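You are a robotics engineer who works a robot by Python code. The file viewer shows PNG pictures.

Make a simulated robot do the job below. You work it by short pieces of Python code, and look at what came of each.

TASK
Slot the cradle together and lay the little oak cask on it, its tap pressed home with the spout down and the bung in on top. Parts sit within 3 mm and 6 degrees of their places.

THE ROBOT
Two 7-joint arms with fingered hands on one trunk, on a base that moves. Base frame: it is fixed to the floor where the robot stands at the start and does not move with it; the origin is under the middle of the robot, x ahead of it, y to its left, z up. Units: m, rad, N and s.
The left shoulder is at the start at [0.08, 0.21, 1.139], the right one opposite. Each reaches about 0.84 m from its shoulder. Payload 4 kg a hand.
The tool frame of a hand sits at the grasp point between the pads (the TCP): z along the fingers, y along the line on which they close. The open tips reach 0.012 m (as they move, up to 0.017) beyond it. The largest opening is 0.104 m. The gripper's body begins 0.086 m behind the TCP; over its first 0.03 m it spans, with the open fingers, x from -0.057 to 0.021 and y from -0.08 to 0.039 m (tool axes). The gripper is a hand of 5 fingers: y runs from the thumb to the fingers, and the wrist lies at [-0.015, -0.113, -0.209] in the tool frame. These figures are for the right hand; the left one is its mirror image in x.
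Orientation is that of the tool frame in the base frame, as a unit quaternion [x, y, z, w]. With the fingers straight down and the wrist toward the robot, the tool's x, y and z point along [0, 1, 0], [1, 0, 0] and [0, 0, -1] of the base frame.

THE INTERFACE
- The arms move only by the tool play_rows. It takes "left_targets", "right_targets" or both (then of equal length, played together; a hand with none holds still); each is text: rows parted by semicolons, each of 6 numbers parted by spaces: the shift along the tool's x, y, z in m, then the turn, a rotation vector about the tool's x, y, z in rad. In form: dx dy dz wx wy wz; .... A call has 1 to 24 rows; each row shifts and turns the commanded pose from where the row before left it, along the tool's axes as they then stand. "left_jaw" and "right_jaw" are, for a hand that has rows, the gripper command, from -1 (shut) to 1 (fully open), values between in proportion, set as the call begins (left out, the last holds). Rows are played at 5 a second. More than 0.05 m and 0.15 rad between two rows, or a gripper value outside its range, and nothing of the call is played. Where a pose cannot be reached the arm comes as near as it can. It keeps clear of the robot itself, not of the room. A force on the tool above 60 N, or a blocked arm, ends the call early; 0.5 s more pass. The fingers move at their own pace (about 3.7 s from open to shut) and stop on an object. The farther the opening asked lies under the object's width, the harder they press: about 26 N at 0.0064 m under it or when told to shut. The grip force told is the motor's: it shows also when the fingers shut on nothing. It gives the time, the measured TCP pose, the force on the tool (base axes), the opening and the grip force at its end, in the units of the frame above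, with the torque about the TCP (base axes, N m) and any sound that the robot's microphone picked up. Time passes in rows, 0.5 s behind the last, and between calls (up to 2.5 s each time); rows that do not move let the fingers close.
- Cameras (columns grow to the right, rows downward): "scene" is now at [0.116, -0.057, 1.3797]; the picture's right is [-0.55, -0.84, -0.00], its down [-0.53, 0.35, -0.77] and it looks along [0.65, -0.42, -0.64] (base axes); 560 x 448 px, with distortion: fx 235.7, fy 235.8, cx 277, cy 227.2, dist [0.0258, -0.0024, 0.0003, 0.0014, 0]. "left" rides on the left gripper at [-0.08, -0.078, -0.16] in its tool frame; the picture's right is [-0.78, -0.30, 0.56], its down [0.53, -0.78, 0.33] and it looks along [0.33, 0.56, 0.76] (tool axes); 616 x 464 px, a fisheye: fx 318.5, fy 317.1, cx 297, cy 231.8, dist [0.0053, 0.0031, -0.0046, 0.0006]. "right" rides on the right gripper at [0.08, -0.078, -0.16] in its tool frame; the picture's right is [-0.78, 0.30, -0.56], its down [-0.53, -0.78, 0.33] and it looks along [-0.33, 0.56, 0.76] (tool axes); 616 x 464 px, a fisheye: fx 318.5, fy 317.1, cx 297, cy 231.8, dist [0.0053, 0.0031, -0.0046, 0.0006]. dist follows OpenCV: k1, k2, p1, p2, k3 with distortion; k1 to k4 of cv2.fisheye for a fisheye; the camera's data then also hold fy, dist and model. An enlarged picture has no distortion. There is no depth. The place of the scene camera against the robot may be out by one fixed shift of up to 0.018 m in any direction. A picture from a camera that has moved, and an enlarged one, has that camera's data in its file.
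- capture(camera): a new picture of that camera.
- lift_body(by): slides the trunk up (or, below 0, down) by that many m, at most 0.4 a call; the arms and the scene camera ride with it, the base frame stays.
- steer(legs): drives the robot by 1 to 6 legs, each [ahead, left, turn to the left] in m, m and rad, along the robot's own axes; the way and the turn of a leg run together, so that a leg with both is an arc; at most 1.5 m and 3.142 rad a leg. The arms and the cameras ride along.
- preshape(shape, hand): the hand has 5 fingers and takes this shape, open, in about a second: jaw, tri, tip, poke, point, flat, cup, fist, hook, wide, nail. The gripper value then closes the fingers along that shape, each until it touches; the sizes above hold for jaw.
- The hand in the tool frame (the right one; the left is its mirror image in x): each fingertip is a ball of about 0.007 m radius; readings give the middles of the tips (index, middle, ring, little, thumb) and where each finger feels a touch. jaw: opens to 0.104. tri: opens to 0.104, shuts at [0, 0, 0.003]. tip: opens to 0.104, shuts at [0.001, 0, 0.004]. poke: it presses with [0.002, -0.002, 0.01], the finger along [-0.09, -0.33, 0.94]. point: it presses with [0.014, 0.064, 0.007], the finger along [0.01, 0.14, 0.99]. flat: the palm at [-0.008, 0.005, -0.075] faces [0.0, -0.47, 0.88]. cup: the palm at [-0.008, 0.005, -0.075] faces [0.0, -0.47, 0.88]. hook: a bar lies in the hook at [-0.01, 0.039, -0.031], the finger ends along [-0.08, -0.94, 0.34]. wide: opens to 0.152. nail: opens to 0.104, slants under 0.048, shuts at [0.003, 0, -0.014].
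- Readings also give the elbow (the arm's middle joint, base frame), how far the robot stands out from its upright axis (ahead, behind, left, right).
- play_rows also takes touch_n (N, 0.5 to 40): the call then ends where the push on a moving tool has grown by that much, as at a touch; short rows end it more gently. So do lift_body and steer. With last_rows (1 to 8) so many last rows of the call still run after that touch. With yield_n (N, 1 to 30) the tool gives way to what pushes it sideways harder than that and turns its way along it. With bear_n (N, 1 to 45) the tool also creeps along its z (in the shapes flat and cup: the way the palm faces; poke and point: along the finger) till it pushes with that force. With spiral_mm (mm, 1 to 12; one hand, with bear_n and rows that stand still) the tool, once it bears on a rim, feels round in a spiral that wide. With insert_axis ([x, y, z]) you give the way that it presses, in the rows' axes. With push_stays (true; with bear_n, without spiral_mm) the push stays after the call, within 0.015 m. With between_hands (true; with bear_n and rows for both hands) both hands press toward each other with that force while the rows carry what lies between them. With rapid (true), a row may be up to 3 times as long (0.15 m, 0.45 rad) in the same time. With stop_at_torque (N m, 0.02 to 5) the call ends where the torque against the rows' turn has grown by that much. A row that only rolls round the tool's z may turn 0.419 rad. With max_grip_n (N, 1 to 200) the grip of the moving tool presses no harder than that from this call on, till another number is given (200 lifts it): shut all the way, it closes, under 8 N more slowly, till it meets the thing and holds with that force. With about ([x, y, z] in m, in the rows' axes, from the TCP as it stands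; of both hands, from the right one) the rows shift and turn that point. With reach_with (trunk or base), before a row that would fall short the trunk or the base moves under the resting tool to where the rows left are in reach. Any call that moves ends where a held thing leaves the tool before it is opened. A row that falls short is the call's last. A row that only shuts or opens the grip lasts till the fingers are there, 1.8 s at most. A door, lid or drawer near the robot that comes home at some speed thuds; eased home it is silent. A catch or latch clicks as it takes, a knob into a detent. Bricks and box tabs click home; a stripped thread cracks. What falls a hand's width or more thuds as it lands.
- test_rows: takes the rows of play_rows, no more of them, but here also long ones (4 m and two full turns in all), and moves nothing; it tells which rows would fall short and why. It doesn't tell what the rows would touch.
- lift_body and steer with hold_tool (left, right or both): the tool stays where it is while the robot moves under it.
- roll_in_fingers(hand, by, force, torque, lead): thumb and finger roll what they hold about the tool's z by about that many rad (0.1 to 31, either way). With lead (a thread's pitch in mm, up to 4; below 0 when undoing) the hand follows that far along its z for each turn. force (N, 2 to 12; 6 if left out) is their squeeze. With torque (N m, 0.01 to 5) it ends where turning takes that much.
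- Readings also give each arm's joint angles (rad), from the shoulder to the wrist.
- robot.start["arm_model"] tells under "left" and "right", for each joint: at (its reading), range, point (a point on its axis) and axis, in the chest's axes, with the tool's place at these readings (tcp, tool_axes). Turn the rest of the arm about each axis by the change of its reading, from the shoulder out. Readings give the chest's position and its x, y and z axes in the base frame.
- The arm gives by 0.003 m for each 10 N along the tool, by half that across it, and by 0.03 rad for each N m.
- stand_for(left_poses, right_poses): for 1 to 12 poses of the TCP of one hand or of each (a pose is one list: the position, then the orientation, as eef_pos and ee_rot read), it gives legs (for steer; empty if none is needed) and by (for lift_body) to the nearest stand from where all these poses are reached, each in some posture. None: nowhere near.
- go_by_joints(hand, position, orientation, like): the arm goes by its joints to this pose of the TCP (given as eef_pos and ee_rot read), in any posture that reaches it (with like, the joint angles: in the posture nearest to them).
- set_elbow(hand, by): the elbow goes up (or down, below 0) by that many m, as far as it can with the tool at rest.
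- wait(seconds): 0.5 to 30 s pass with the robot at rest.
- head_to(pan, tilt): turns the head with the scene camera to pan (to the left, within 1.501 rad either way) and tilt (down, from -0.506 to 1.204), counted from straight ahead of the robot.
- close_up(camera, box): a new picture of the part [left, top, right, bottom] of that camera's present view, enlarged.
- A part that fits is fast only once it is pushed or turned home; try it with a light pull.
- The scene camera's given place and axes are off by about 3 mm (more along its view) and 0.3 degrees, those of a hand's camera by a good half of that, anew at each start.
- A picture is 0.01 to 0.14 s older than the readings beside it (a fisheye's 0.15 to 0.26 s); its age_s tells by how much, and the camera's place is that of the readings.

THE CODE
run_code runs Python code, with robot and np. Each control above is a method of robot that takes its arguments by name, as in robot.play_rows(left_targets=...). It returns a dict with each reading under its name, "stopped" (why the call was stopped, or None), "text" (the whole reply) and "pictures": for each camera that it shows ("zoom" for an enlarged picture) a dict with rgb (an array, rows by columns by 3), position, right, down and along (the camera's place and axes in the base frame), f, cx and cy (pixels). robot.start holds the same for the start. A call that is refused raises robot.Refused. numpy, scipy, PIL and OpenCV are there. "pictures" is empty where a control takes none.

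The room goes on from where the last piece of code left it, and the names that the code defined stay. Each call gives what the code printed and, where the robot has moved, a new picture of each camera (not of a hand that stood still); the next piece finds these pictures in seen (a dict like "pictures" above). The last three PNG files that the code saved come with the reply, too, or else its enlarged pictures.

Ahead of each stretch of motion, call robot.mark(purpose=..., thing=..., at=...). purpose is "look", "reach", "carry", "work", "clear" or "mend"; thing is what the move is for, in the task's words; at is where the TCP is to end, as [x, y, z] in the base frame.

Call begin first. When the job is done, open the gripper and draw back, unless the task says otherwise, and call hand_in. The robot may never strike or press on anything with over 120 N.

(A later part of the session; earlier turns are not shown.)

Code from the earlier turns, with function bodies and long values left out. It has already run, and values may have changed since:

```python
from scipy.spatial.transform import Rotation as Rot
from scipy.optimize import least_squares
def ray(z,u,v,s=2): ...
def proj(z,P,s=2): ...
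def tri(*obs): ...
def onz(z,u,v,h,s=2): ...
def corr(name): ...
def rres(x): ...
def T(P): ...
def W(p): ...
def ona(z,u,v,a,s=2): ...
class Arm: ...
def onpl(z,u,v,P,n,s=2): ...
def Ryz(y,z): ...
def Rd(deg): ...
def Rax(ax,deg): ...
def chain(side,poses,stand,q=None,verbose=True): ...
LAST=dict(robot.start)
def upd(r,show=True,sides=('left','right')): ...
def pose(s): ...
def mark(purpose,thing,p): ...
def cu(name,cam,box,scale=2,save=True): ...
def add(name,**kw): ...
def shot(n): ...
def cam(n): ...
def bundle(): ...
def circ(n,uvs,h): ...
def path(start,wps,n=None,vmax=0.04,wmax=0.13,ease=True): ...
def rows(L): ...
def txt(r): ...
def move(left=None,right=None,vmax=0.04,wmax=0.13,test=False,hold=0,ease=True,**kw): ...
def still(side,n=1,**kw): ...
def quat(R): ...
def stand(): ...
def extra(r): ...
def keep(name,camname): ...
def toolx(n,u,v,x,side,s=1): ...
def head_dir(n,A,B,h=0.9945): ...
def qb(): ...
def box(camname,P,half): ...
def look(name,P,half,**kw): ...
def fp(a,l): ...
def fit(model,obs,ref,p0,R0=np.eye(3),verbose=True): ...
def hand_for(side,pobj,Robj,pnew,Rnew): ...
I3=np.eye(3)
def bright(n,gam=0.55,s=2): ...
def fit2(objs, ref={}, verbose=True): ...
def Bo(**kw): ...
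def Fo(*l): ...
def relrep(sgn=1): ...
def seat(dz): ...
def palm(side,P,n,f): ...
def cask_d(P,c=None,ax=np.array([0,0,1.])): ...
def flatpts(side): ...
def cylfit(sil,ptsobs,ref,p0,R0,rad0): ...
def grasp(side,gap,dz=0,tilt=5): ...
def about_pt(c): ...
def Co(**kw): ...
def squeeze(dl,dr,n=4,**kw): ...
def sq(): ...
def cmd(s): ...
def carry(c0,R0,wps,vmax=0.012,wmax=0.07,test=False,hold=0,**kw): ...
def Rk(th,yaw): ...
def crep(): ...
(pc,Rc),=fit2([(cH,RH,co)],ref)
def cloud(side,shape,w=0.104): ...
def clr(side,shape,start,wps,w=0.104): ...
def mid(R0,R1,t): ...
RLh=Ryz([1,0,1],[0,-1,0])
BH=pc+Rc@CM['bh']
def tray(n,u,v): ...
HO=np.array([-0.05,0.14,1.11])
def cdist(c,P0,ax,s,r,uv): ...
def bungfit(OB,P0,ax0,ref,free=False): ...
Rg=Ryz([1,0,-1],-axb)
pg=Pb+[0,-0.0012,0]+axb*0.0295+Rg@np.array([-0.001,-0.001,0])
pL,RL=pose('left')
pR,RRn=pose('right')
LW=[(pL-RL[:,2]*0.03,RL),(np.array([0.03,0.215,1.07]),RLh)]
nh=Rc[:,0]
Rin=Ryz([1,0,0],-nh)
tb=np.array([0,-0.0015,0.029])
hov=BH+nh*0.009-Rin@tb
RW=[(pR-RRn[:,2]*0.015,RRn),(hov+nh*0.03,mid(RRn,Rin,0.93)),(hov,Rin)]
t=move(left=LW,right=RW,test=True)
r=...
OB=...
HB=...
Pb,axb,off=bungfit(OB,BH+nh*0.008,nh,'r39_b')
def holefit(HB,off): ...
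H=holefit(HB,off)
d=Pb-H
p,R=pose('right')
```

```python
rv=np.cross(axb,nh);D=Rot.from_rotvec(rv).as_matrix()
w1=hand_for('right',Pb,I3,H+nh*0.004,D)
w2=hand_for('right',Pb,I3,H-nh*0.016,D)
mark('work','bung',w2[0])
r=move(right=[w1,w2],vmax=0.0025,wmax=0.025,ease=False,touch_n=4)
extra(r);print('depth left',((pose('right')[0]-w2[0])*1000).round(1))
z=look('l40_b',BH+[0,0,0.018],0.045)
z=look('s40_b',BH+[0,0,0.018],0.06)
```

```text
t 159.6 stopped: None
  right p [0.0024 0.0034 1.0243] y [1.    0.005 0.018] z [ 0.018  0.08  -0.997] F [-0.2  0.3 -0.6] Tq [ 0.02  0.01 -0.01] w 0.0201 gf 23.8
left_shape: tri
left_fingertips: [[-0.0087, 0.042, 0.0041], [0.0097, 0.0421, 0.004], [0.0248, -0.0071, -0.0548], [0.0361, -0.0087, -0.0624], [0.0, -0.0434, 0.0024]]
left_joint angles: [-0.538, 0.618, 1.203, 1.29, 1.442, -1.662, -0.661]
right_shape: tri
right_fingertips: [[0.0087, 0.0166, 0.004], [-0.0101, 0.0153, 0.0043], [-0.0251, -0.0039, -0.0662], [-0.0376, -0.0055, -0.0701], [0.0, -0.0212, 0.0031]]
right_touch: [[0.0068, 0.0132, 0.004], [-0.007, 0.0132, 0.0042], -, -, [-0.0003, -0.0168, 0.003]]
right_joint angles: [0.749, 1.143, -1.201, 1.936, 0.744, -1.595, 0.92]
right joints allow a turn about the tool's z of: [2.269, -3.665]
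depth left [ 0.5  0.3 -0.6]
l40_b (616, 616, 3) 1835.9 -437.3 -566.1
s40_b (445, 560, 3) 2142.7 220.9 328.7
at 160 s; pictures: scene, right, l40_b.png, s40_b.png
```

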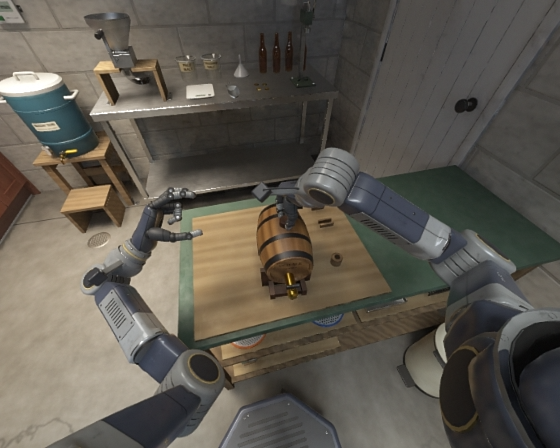

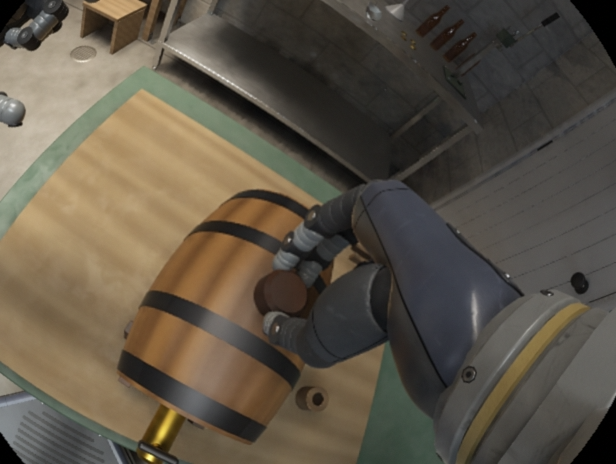

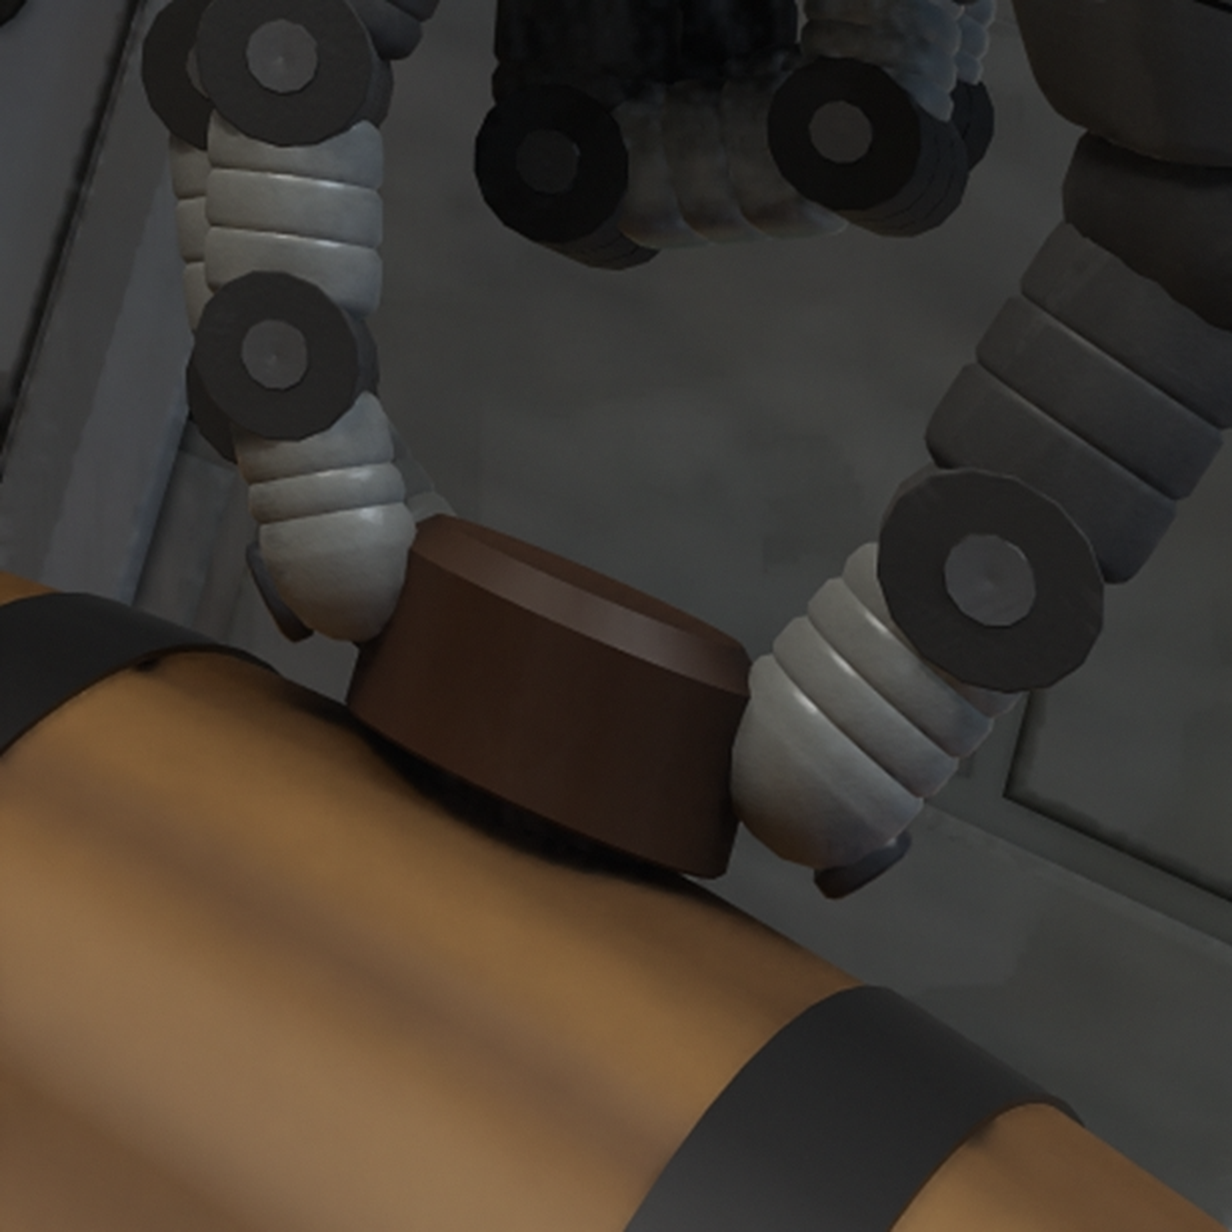

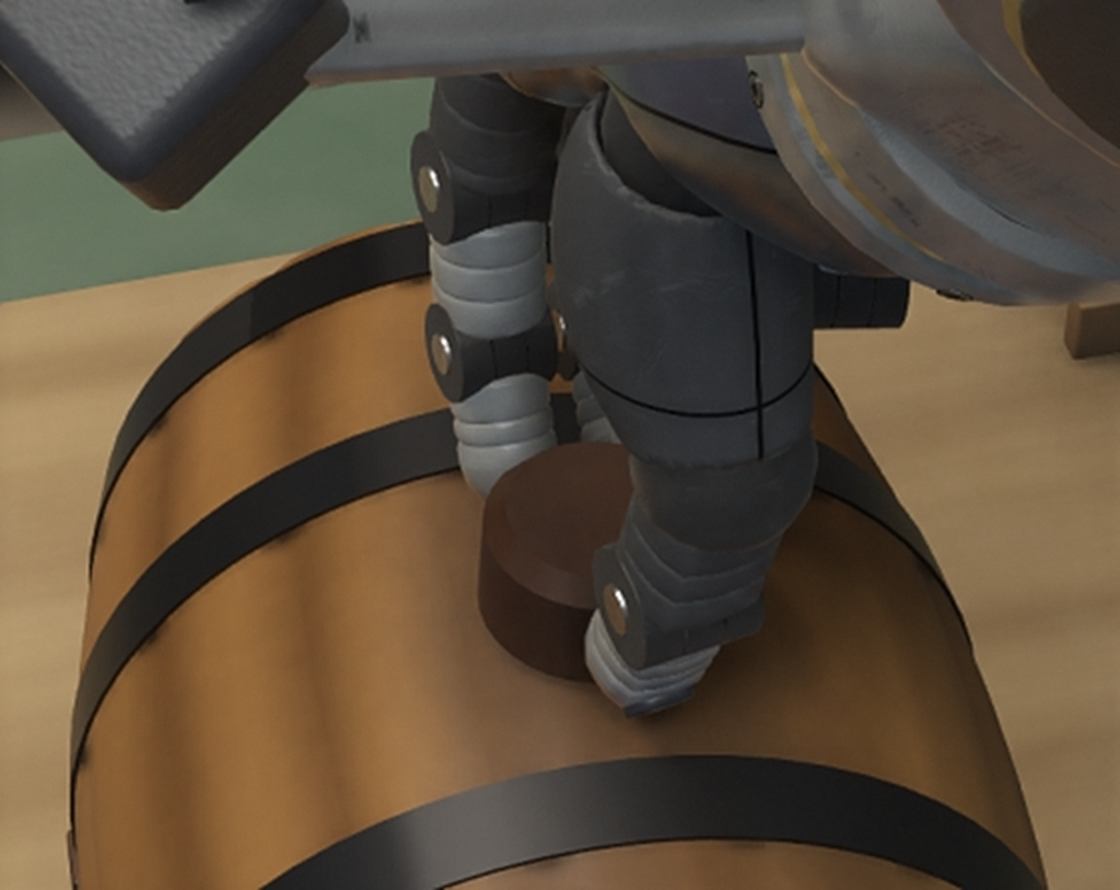

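```python
p,R=pose('right');p_seat=p.copy()
mark('work','bung',p-nh*0.001)
r=move(right=[(p-nh*0.007,R)],vmax=0.001,ease=False,touch_n=11)
extra(r);print('moved',((pose('right')[0]-p)*1000).round(1))
z=look('l41_b',BH+[0,0,0.018],0.045)
```

```text
t 161.8 stopped: stopped in row 8 (right hand): the force on the tool changed by as much as was asked; the commanded pose now lies on the row's line, as far along as the tool got
  right p [0.002  0.0034 1.0232] y [1.    0.004 0.026] z [ 0.025  0.08  -0.996] F [-0.7  0.6  2.6] Tq [ 0.02 -0.    0.01] w 0.02 gf 23.5
left_shape: tri
left_fingertips: [[-0.0087, 0.042, 0.0041], [0.0097, 0.0421, 0.004], [0.0248, -0.0071, -0.0548], [0.0361, -0.0087, -0.0624], [0.0, -0.0434, 0.0024]]
left_joint angles: [-0.536, 0.618, 1.201, 1.288, 1.44, -1.662, -0.661]
right_shape: tri
right_fingertips: [[0.0087, 0.0166, 0.004], [-0.0101, 0.0153, 0.0043], [-0.0251, -0.0039, -0.0662], [-0.0376, -0.0055, -0.0701], [0.0, -0.0212, 0.0031]]
right_touch: [[0.0066, 0.0137, 0.0041], [-0.0071, 0.0128, 0.0039], -, -, [0.0005, -0.0167, 0.0034]]
right_joint angles: [0.752, 1.134, -1.204, 1.939, 0.731, -1.588, 0.916]
right joints allow a turn about the tool's z of: [2.269, -3.665]
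stopped in row 8 (right hand): the force on the tool changed by as much as was asked; the commanded pose now lies on the row's line, as far along as the tool got
moved [-0.4  0.1 -1.1]
l41_b (616, 616, 3) 1835.9 -437.3 -566.1
at 162 s; pictures: scene, l41_b.png
```

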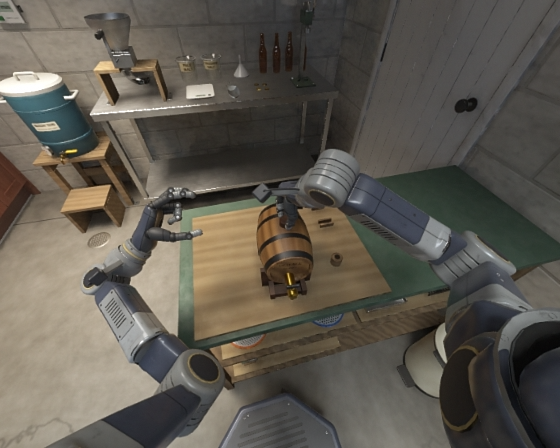

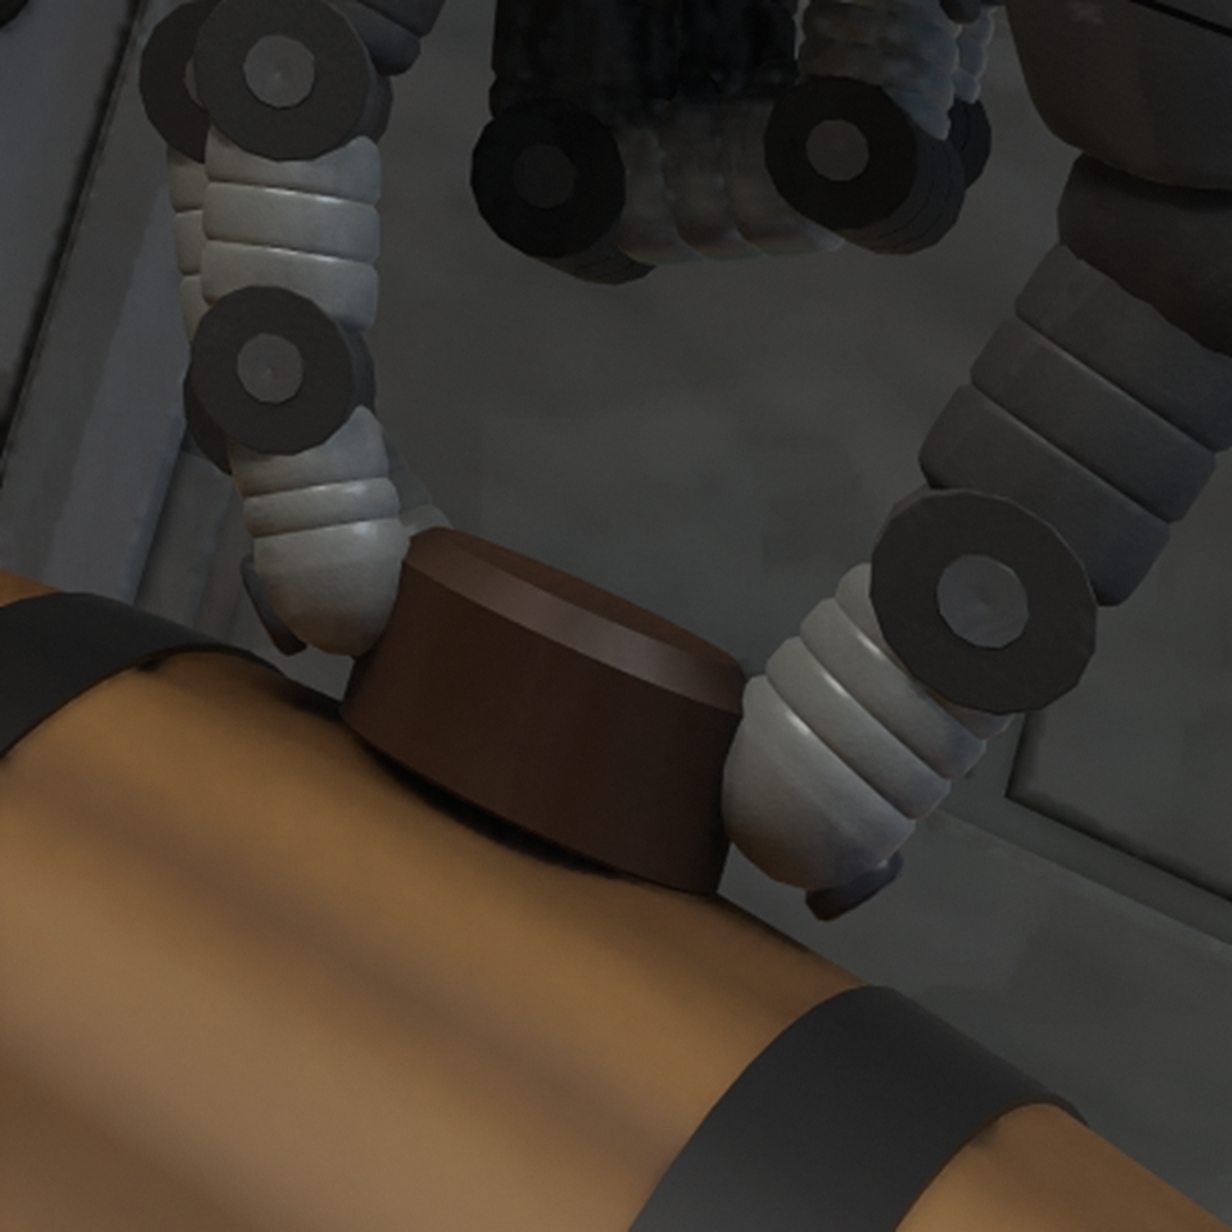

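```python
print('heard' in r['text'])
p,R=pose('right');p_seat=p.copy()
mark('work','bung',p)
r=move(right=[(p+[0,0.0001,-0.007],R)],vmax=0.0018,ease=False,hold=2)
extra(r);print('moved',((pose('right')[0]-p)*1000).round(1))
z=look('l42_b',BH+[0,0,0.018],0.045)
```

```text
False
t 163.0 stopped: None
  right p [0.0034 0.0036 1.0219] y [0.999 0.006 0.031] z [ 0.031  0.081 -0.996] F [-1.1  0.6 12.8] Tq [ 0.02  0.01 -0.03] w 0.0205 gf 24.3
left_mean force: [-0.1, -0.31, 0.04]
left_shape: tri
left_fingertips: [[-0.0087, 0.042, 0.0041], [0.0097, 0.0421, 0.004], [0.0248, -0.0071, -0.0548], [0.0361, -0.0087, -0.0624], [0.0, -0.0434, 0.0024]]
left_joint angles: [-0.534, 0.618, 1.201, 1.285, 1.44, -1.662, -0.663]
right_mean force: [-0.29, 0.76, 13.83]
right_shape: tri
right_fingertips: [[0.0087, 0.0166, 0.004], [-0.0101, 0.0153, 0.0043], [-0.0251, -0.0039, -0.0662], [-0.0376, -0.0055, -0.0701], [0.0, -0.0212, 0.0031]]
right_touch: [[0.0071, 0.0136, 0.0045], [-0.0077, 0.0126, 0.0039], -, -, [-0.0001, -0.0168, 0.0031]]
right_joint angles: [0.756, 1.127, -1.208, 1.939, 0.721, -1.581, 0.916]
right joints allow a turn about the tool's z of: [2.269, -3.665]
moved [ 1.4  0.2 -1.3]
l42_b (616, 616, 3) 1853.2 -441.5 -584.7
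at 163 s; pictures: scene, l42_b.png
```

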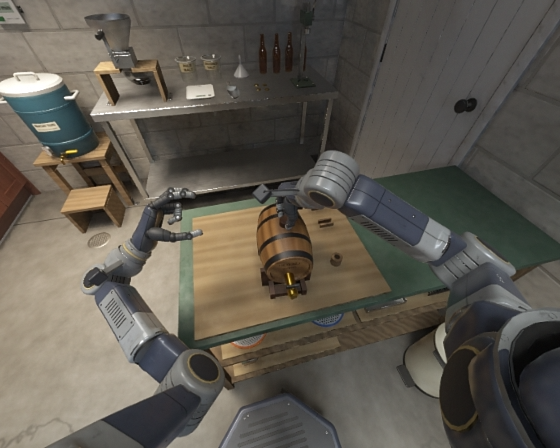

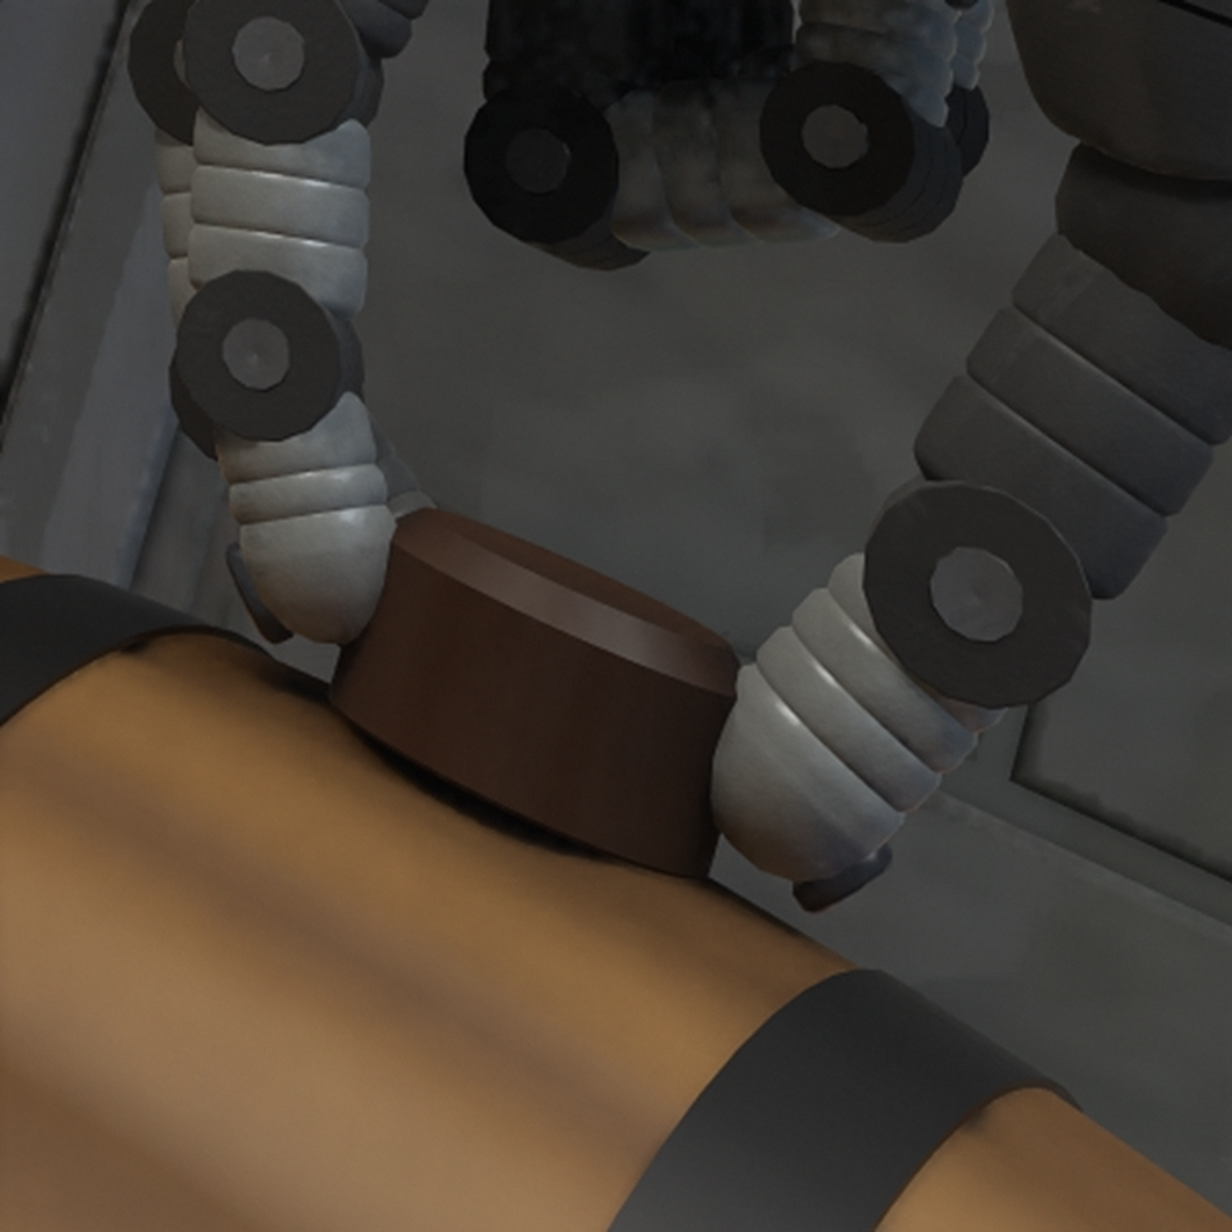

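```python
p,R=pose('right')
r=move(right=[(p+[0,0.0001,-0.0055],R)],vmax=0.002,ease=False,hold=2)
extra(r);print('moved',((pose('right')[0]-p)*1000).round(1))
z=look('l43_b',BH+[0,0,0.018],0.045)
```

```text
t 164.1 stopped: None
  right p [0.0025 0.0033 1.0195] y [1.    0.    0.029] z [ 0.029  0.082 -0.996] F [ 0.5 -1.8 21.6] Tq [ 0.04 -0.03 -0.02] w 0.0211 gf 24.0
left_mean force: [-0.12, 0.39, 0.11]
left_shape: tri
left_fingertips: [[-0.0087, 0.042, 0.0041], [0.0097, 0.0421, 0.004], [0.0248, -0.0071, -0.0548], [0.0361, -0.0087, -0.0624], [0.0, -0.0434, 0.0024]]
left_joint angles: [-0.534, 0.62, 1.201, 1.283, 1.438, -1.662, -0.665]
right_mean force: [-0.82, -0.99, 21.88]
right_shape: tri
right_fingertips: [[0.0086, 0.0165, 0.0037], [-0.0083, 0.0156, 0.0034], [-0.0251, -0.0039, -0.0662], [-0.0376, -0.0055, -0.0701], [-0.0003, -0.0221, 0.0014]]
right_touch: [[0.0068, 0.0133, 0.0048], [-0.0066, 0.0133, 0.0051], -, -, [0.0001, -0.0167, 0.0028]]
right_joint angles: [0.754, 1.121, -1.211, 1.936, 0.714, -1.58, 0.916]
right joints allow a turn about the tool's z of: [2.443, -3.665]
moved [-0.9 -0.3 -2.4]
l43_b (616, 616, 3) 1853.2 -441.5 -584.7
at 164 s; pictures: scene, l43_b.png
```

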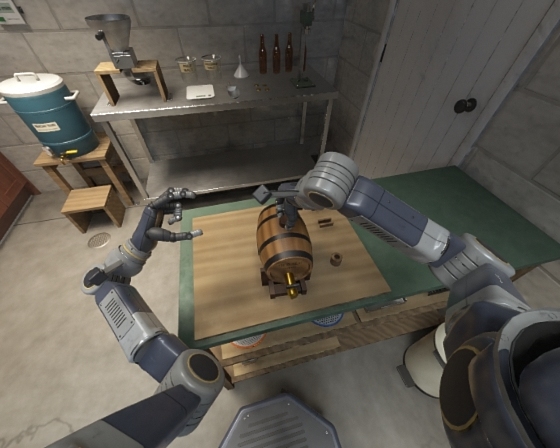

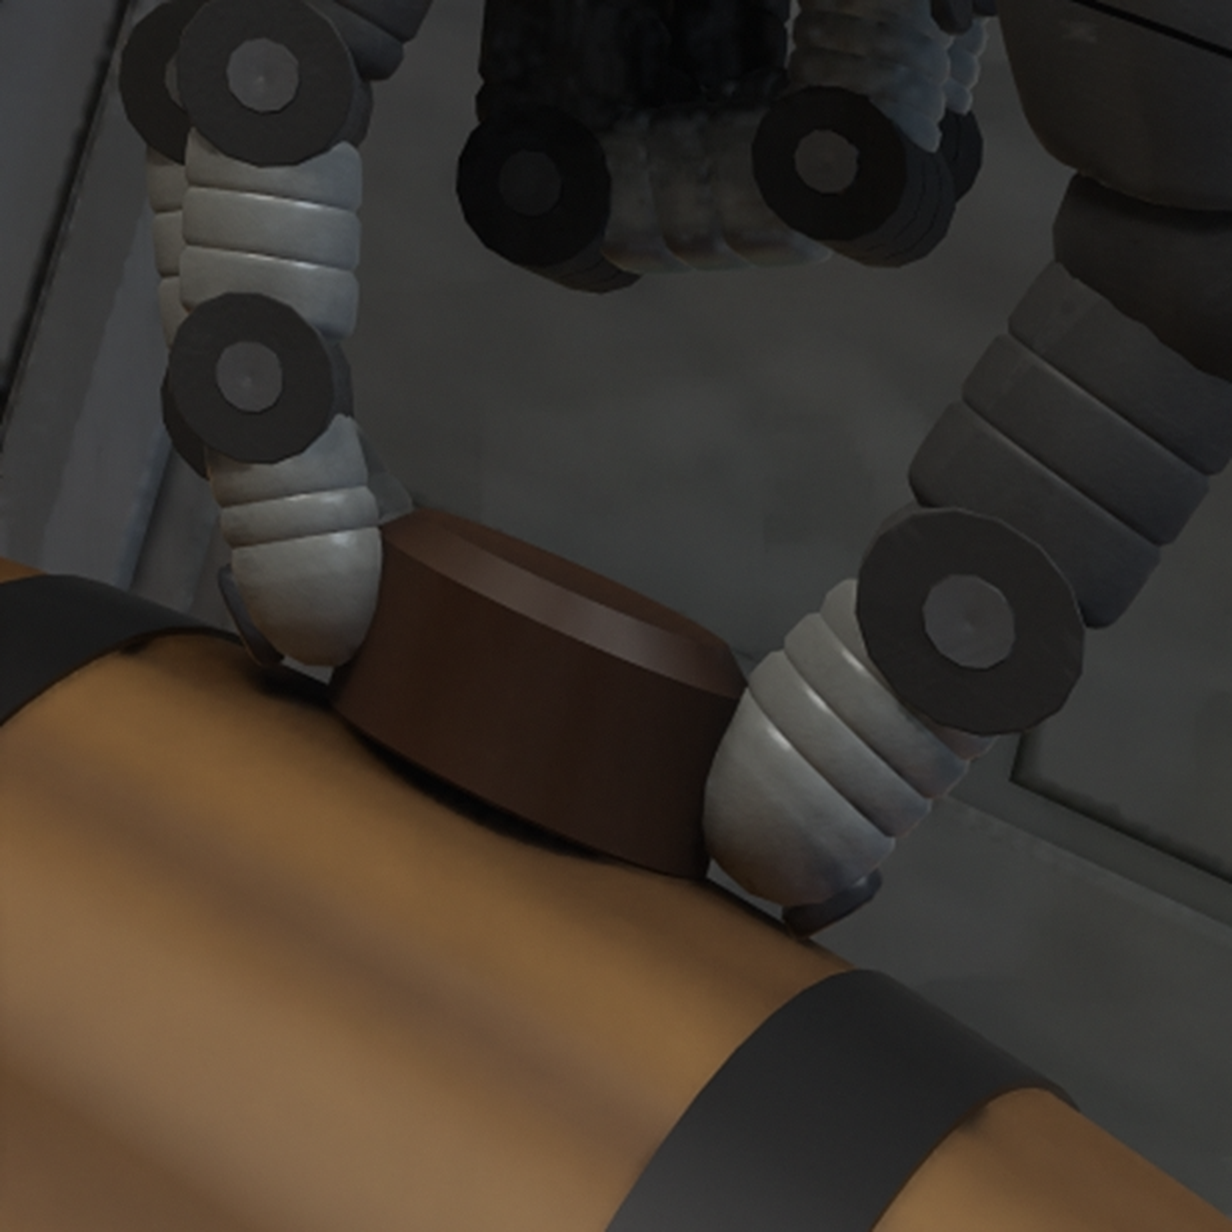

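```python
p,R=pose('right')
mark('work','bung',p+[0,0,0.003])
r=move(right=[(p+[0,-0.0002,0.013],R)],vmax=0.0035,ease=True,hold=2)
extra(r);print('moved',((pose('right')[0]-p)*1000).round(1))
z=look('l44_b',BH+[0,0,0.018],0.045)
```

```text
t 165.6 stopped: None
  right p [0.0016 0.004  1.0235] y [1.    0.003 0.015] z [ 0.015  0.08  -0.997] F [-1.2  0.2 -0.4] Tq [-0.01 -0.   -0.01] w 0.0211 gf 24.4
left_mean force: [0.05, -0.3, 0.15]
left_shape: tri
left_fingertips: [[-0.0087, 0.042, 0.0041], [0.0097, 0.0421, 0.004], [0.0248, -0.0071, -0.0548], [0.0361, -0.0087, -0.0624], [0.0, -0.0434, 0.0024]]
left_joint angles: [-0.538, 0.618, 1.203, 1.292, 1.442, -1.662, -0.66]
right_mean force: [0.22, -0.36, 0.05]
right_shape: tri
right_fingertips: [[0.0086, 0.0165, 0.0037], [-0.0083, 0.0156, 0.0034], [-0.0251, -0.0039, -0.0662], [-0.0376, -0.0055, -0.0701], [-0.0003, -0.0221, 0.0014]]
right_touch: [[0.0074, 0.0126, 0.0042], [-0.0071, 0.0129, 0.0047], -, -, [0.0001, -0.0167, 0.0023]]
right_joint angles: [0.745, 1.133, -1.196, 1.936, 0.735, -1.6, 0.915]
right joints allow a turn about the tool's z of: [2.269, -3.665]
moved [-0.9  0.8  4. ]
l44_b (616, 616, 3) 1840.8 -435.2 -567.7
at 166 s; pictures: scene, right, l44_b.png
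```

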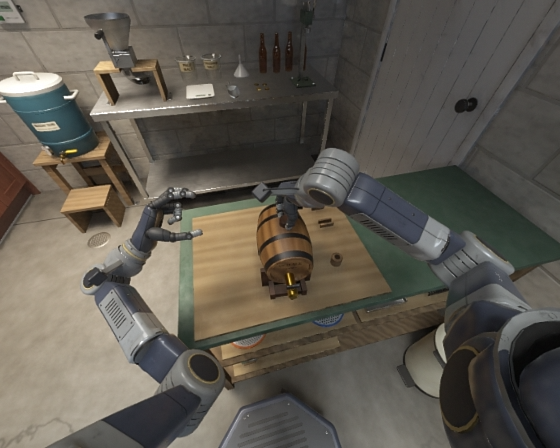

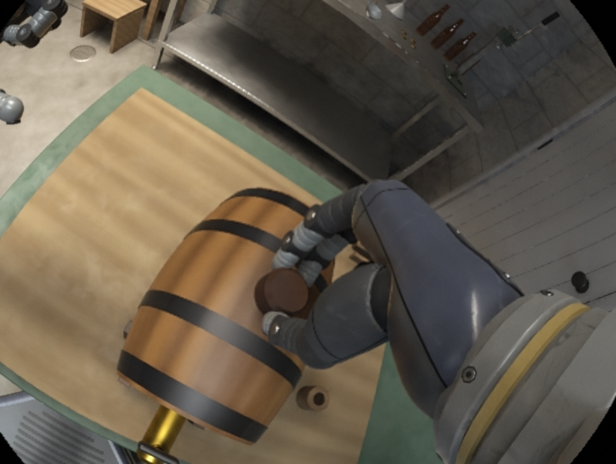

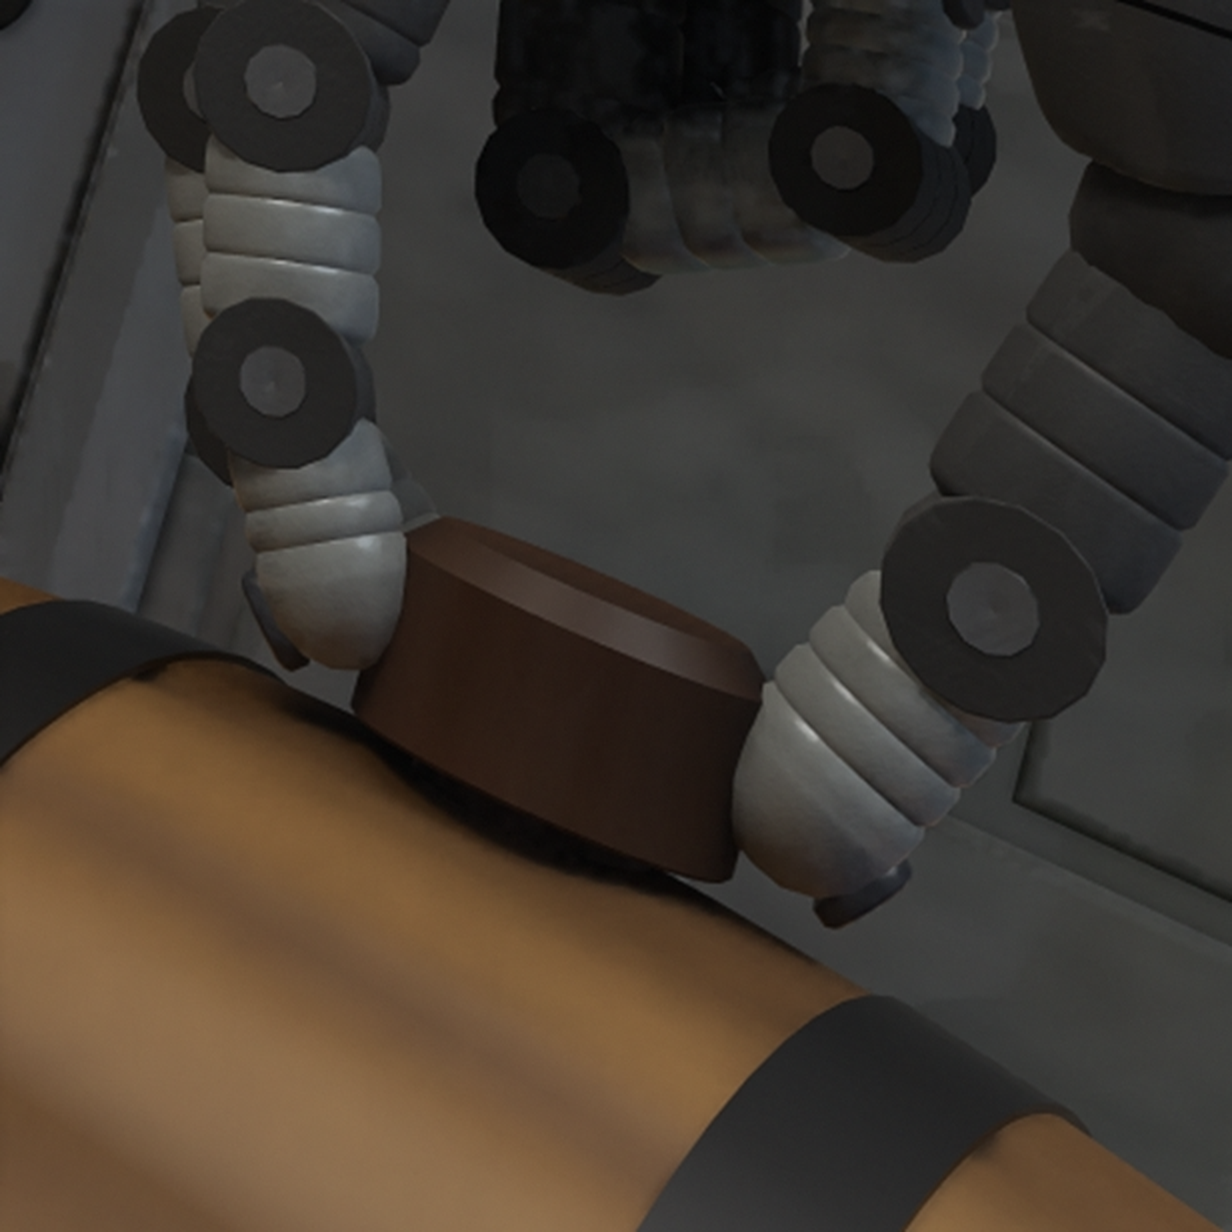

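```python
p,R=pose('right')
mark('work','bung',p-nh*0.002)
r=move(right=[(p+nh*0.024,R)],vmax=0.008)
extra(r) if 'heard' in r['text'] else None
p1,R1_=pose('right')
r=move(right=[(p1-nh*0.024,R1_)],vmax=0.005,touch_n=5)
extra(r) if 'heard' in r['text'] else None
if not r['stopped']:
    p2,R2_=pose('right')
    r=move(right=[(p2+[0,0.0002,-0.0095],R2_)],vmax=0.002,ease=False,hold=2)
extra(r);print('moved',((pose('right')[0]-p)*1000).round(1))
z=look('l45_b',BH+[0,0,0.018],0.045)
```

```text
t 166.9 stopped: None
  right p [0.002  0.0016 1.0486] y [1.    0.002 0.017] z [ 0.017  0.079 -0.997] F [-0.  -0.5  0.1] Tq [ 0.03  0.02 -0.01] w 0.0211 gf 23.8
t 168.6 stopped: None
  right p [0.0011 0.0038 1.0225] y [1.    0.002 0.017] z [ 0.017  0.079 -0.997] F [0.6 0.4 0.2] Tq [ 0.   -0.03 -0.02] w 0.0211 gf 23.8
t 170.0 stopped: None
  right p [0.0022 0.0055 1.0201] y [1.    0.002 0.025] z [ 0.025  0.083 -0.996] F [-0.3  0.2 13. ] Tq [-0.03 -0.03 -0.05] w 0.0208 gf 23.9
left_mean force: [0.22, 0.22, 0.45]
left_shape: tri
left_fingertips: [[-0.0087, 0.042, 0.0041], [0.0097, 0.0421, 0.004], [0.0248, -0.0071, -0.0548], [0.0361, -0.0087, -0.0624], [0.0, -0.0434, 0.0024]]
left_joint angles: [-0.534, 0.618, 1.201, 1.285, 1.44, -1.662, -0.665]
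right_mean force: [-0.13, 0.15, 13.44]
right_shape: tri
right_fingertips: [[0.0086, 0.0165, 0.0037], [-0.0083, 0.0156, 0.0034], [-0.0251, -0.0039, -0.0662], [-0.0376, -0.0055, -0.0701], [-0.0003, -0.0221, 0.0014]]
right_touch: [[0.0063, 0.0131, 0.0043], [-0.0069, 0.0129, 0.005], -, -, [0.0001, -0.0167, 0.0041]]
right_joint angles: [0.752, 1.121, -1.208, 1.936, 0.717, -1.583, 0.913]
right joints allow a turn about the tool's z of: [2.269, -3.665]
moved [ 0.7  1.5 -3.4]
l45_b (616, 616, 3) 1865.7 -444.5 -575.3
at 170 s; pictures: scene, l45_b.png
```

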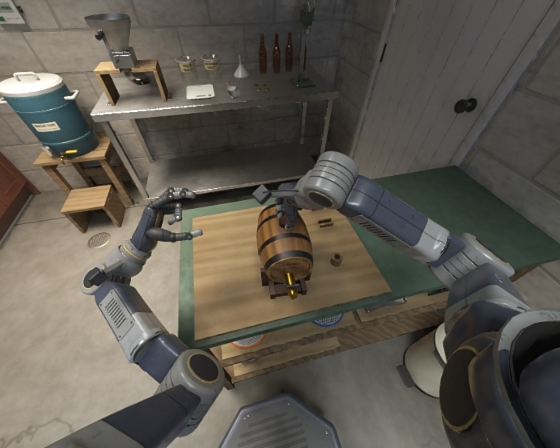

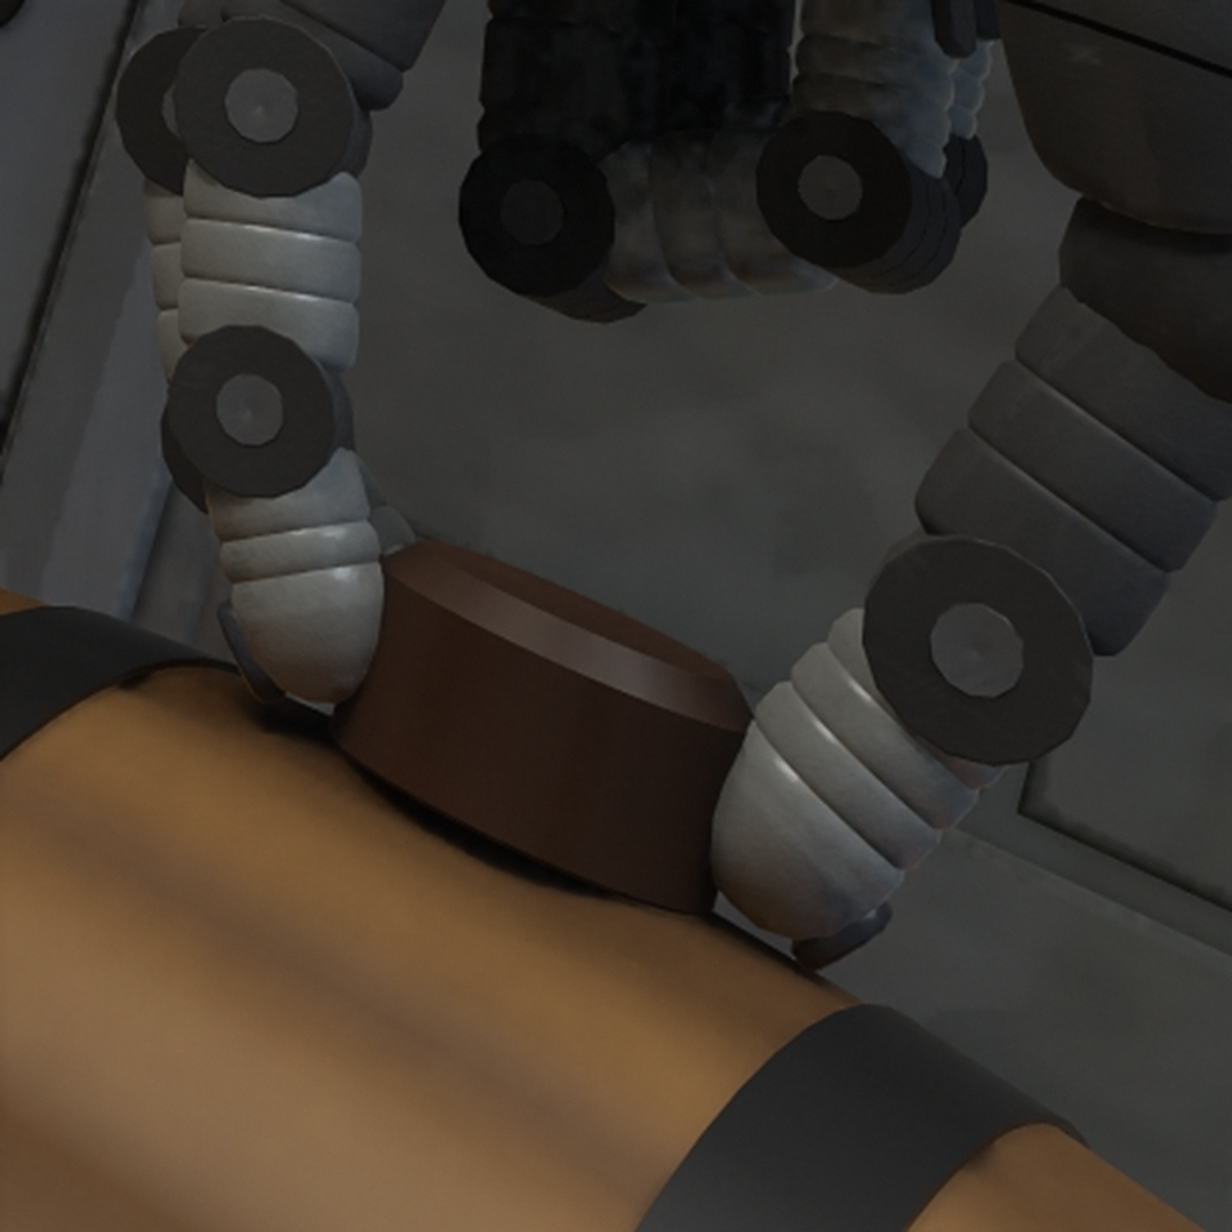

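```python
p,R=pose('right')
Rend=Ryz([1,0,0],[0.2,0.5,-0.84]);pend=np.array([-0.08,-0.18,1.05])
RW=[(p+[0,-0.001,0.045],R),(np.array([-0.025,-0.06,1.085]),mid(R,Rend,0.3)),(pend,Rend)]
clr('right','tri',(p,R),RW)
t=move(right=RW,test=True)
if 'every row is in reach' in t['text']:
    mark('clear','bung',pend)
    r=move(right=[(p+[0,-0.0002,0.007],R)],vmax=0.004,ease=False)
    r=still('right',1,right_jaw=-1+2*0.046/0.104)
    print(LAST.get('right_touch') if 'right_touch' in r else 'no touch')
    r=move(right=RW,right_jaw=1,hold=1)
    extra(r)
    z=look('l46_b',BH+[0,0,0.0],0.06)
    z=look('s46_c',pc+[-0.03,0,-0.02],0.17)
    z=look('r46_c',pc+[-0.03,0,-0.02],0.17)
```

```text
right tri cask mm [ -1.  22.  49.  68.  83.  96. 111. 127. 134.] zmin 1.0
8 every row is in reach
right fingertips at the last pose, as now bent (base frame): [[0.547, -0.607, 1.048], [0.54, -0.621, 1.04], [0.494, -0.654, 1.086], [0.488, -0.666, 1.084], [0.508, -0.599, 1.039]]
t 170.9 stopped: None
  right p [0.0019 0.0041 1.0221] y [1.    0.002 0.02 ] z [ 0.02   0.079 -0.997] F [ 0.1 -0.3  2.2] Tq [-0.02 -0.05  0.02] w 0.0211 gf 24.0
t 172.4 stopped: None
  right p [0.0023 0.0037 1.0205] y [1.    0.005 0.017] z [ 0.016  0.082 -0.997] F [-0.1 -0.4 -0.1] Tq [0.02 0.04 0.03] w 0.0465 gf 0.1
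no touch
t 174.8 stopped: None
  right p [-0.0808 -0.1804  1.0502] y [ 0.979 -0.106  0.177] z [ 0.206  0.497 -0.843] F [0.5 0.5 0.3] Tq [ 0.    0.02 -0.02] w 0.0961 gf 0.0
left_shape: tri
left_fingertips: [[-0.0087, 0.042, 0.0041], [0.0097, 0.0421, 0.004], [0.0248, -0.0071, -0.0548], [0.0361, -0.0087, -0.0624], [0.0, -0.0434, 0.0024]]
left_joint angles: [-0.536, 0.618, 1.201, 1.285, 1.44, -1.662, -0.663]
right_shape: tri
right_fingertips: [[0.0072, 0.0534, 0.0043], [-0.0087, 0.0592, 0.0041], [-0.0243, -0.006, -0.055], [-0.036, -0.0079, -0.0624], [0.0, -0.06, 0.0009]]
right_joint angles: [1.55, 0.668, -0.846, 2.018, 1.267, -1.522, 0.201]
right joints allow a turn about the tool's z of: [2.618, -3.142]
l46_b (616, 616, 3) 1313.1 -223.1 -415.5
s46_c (445, 560, 3) 849.6 251.5 133.8
r46_c (616, 616, 3) 393.9 652.1 190.0
at 176 s; pictures: scene, right, l46_b.png, s46_c.png, r46_c.png
```

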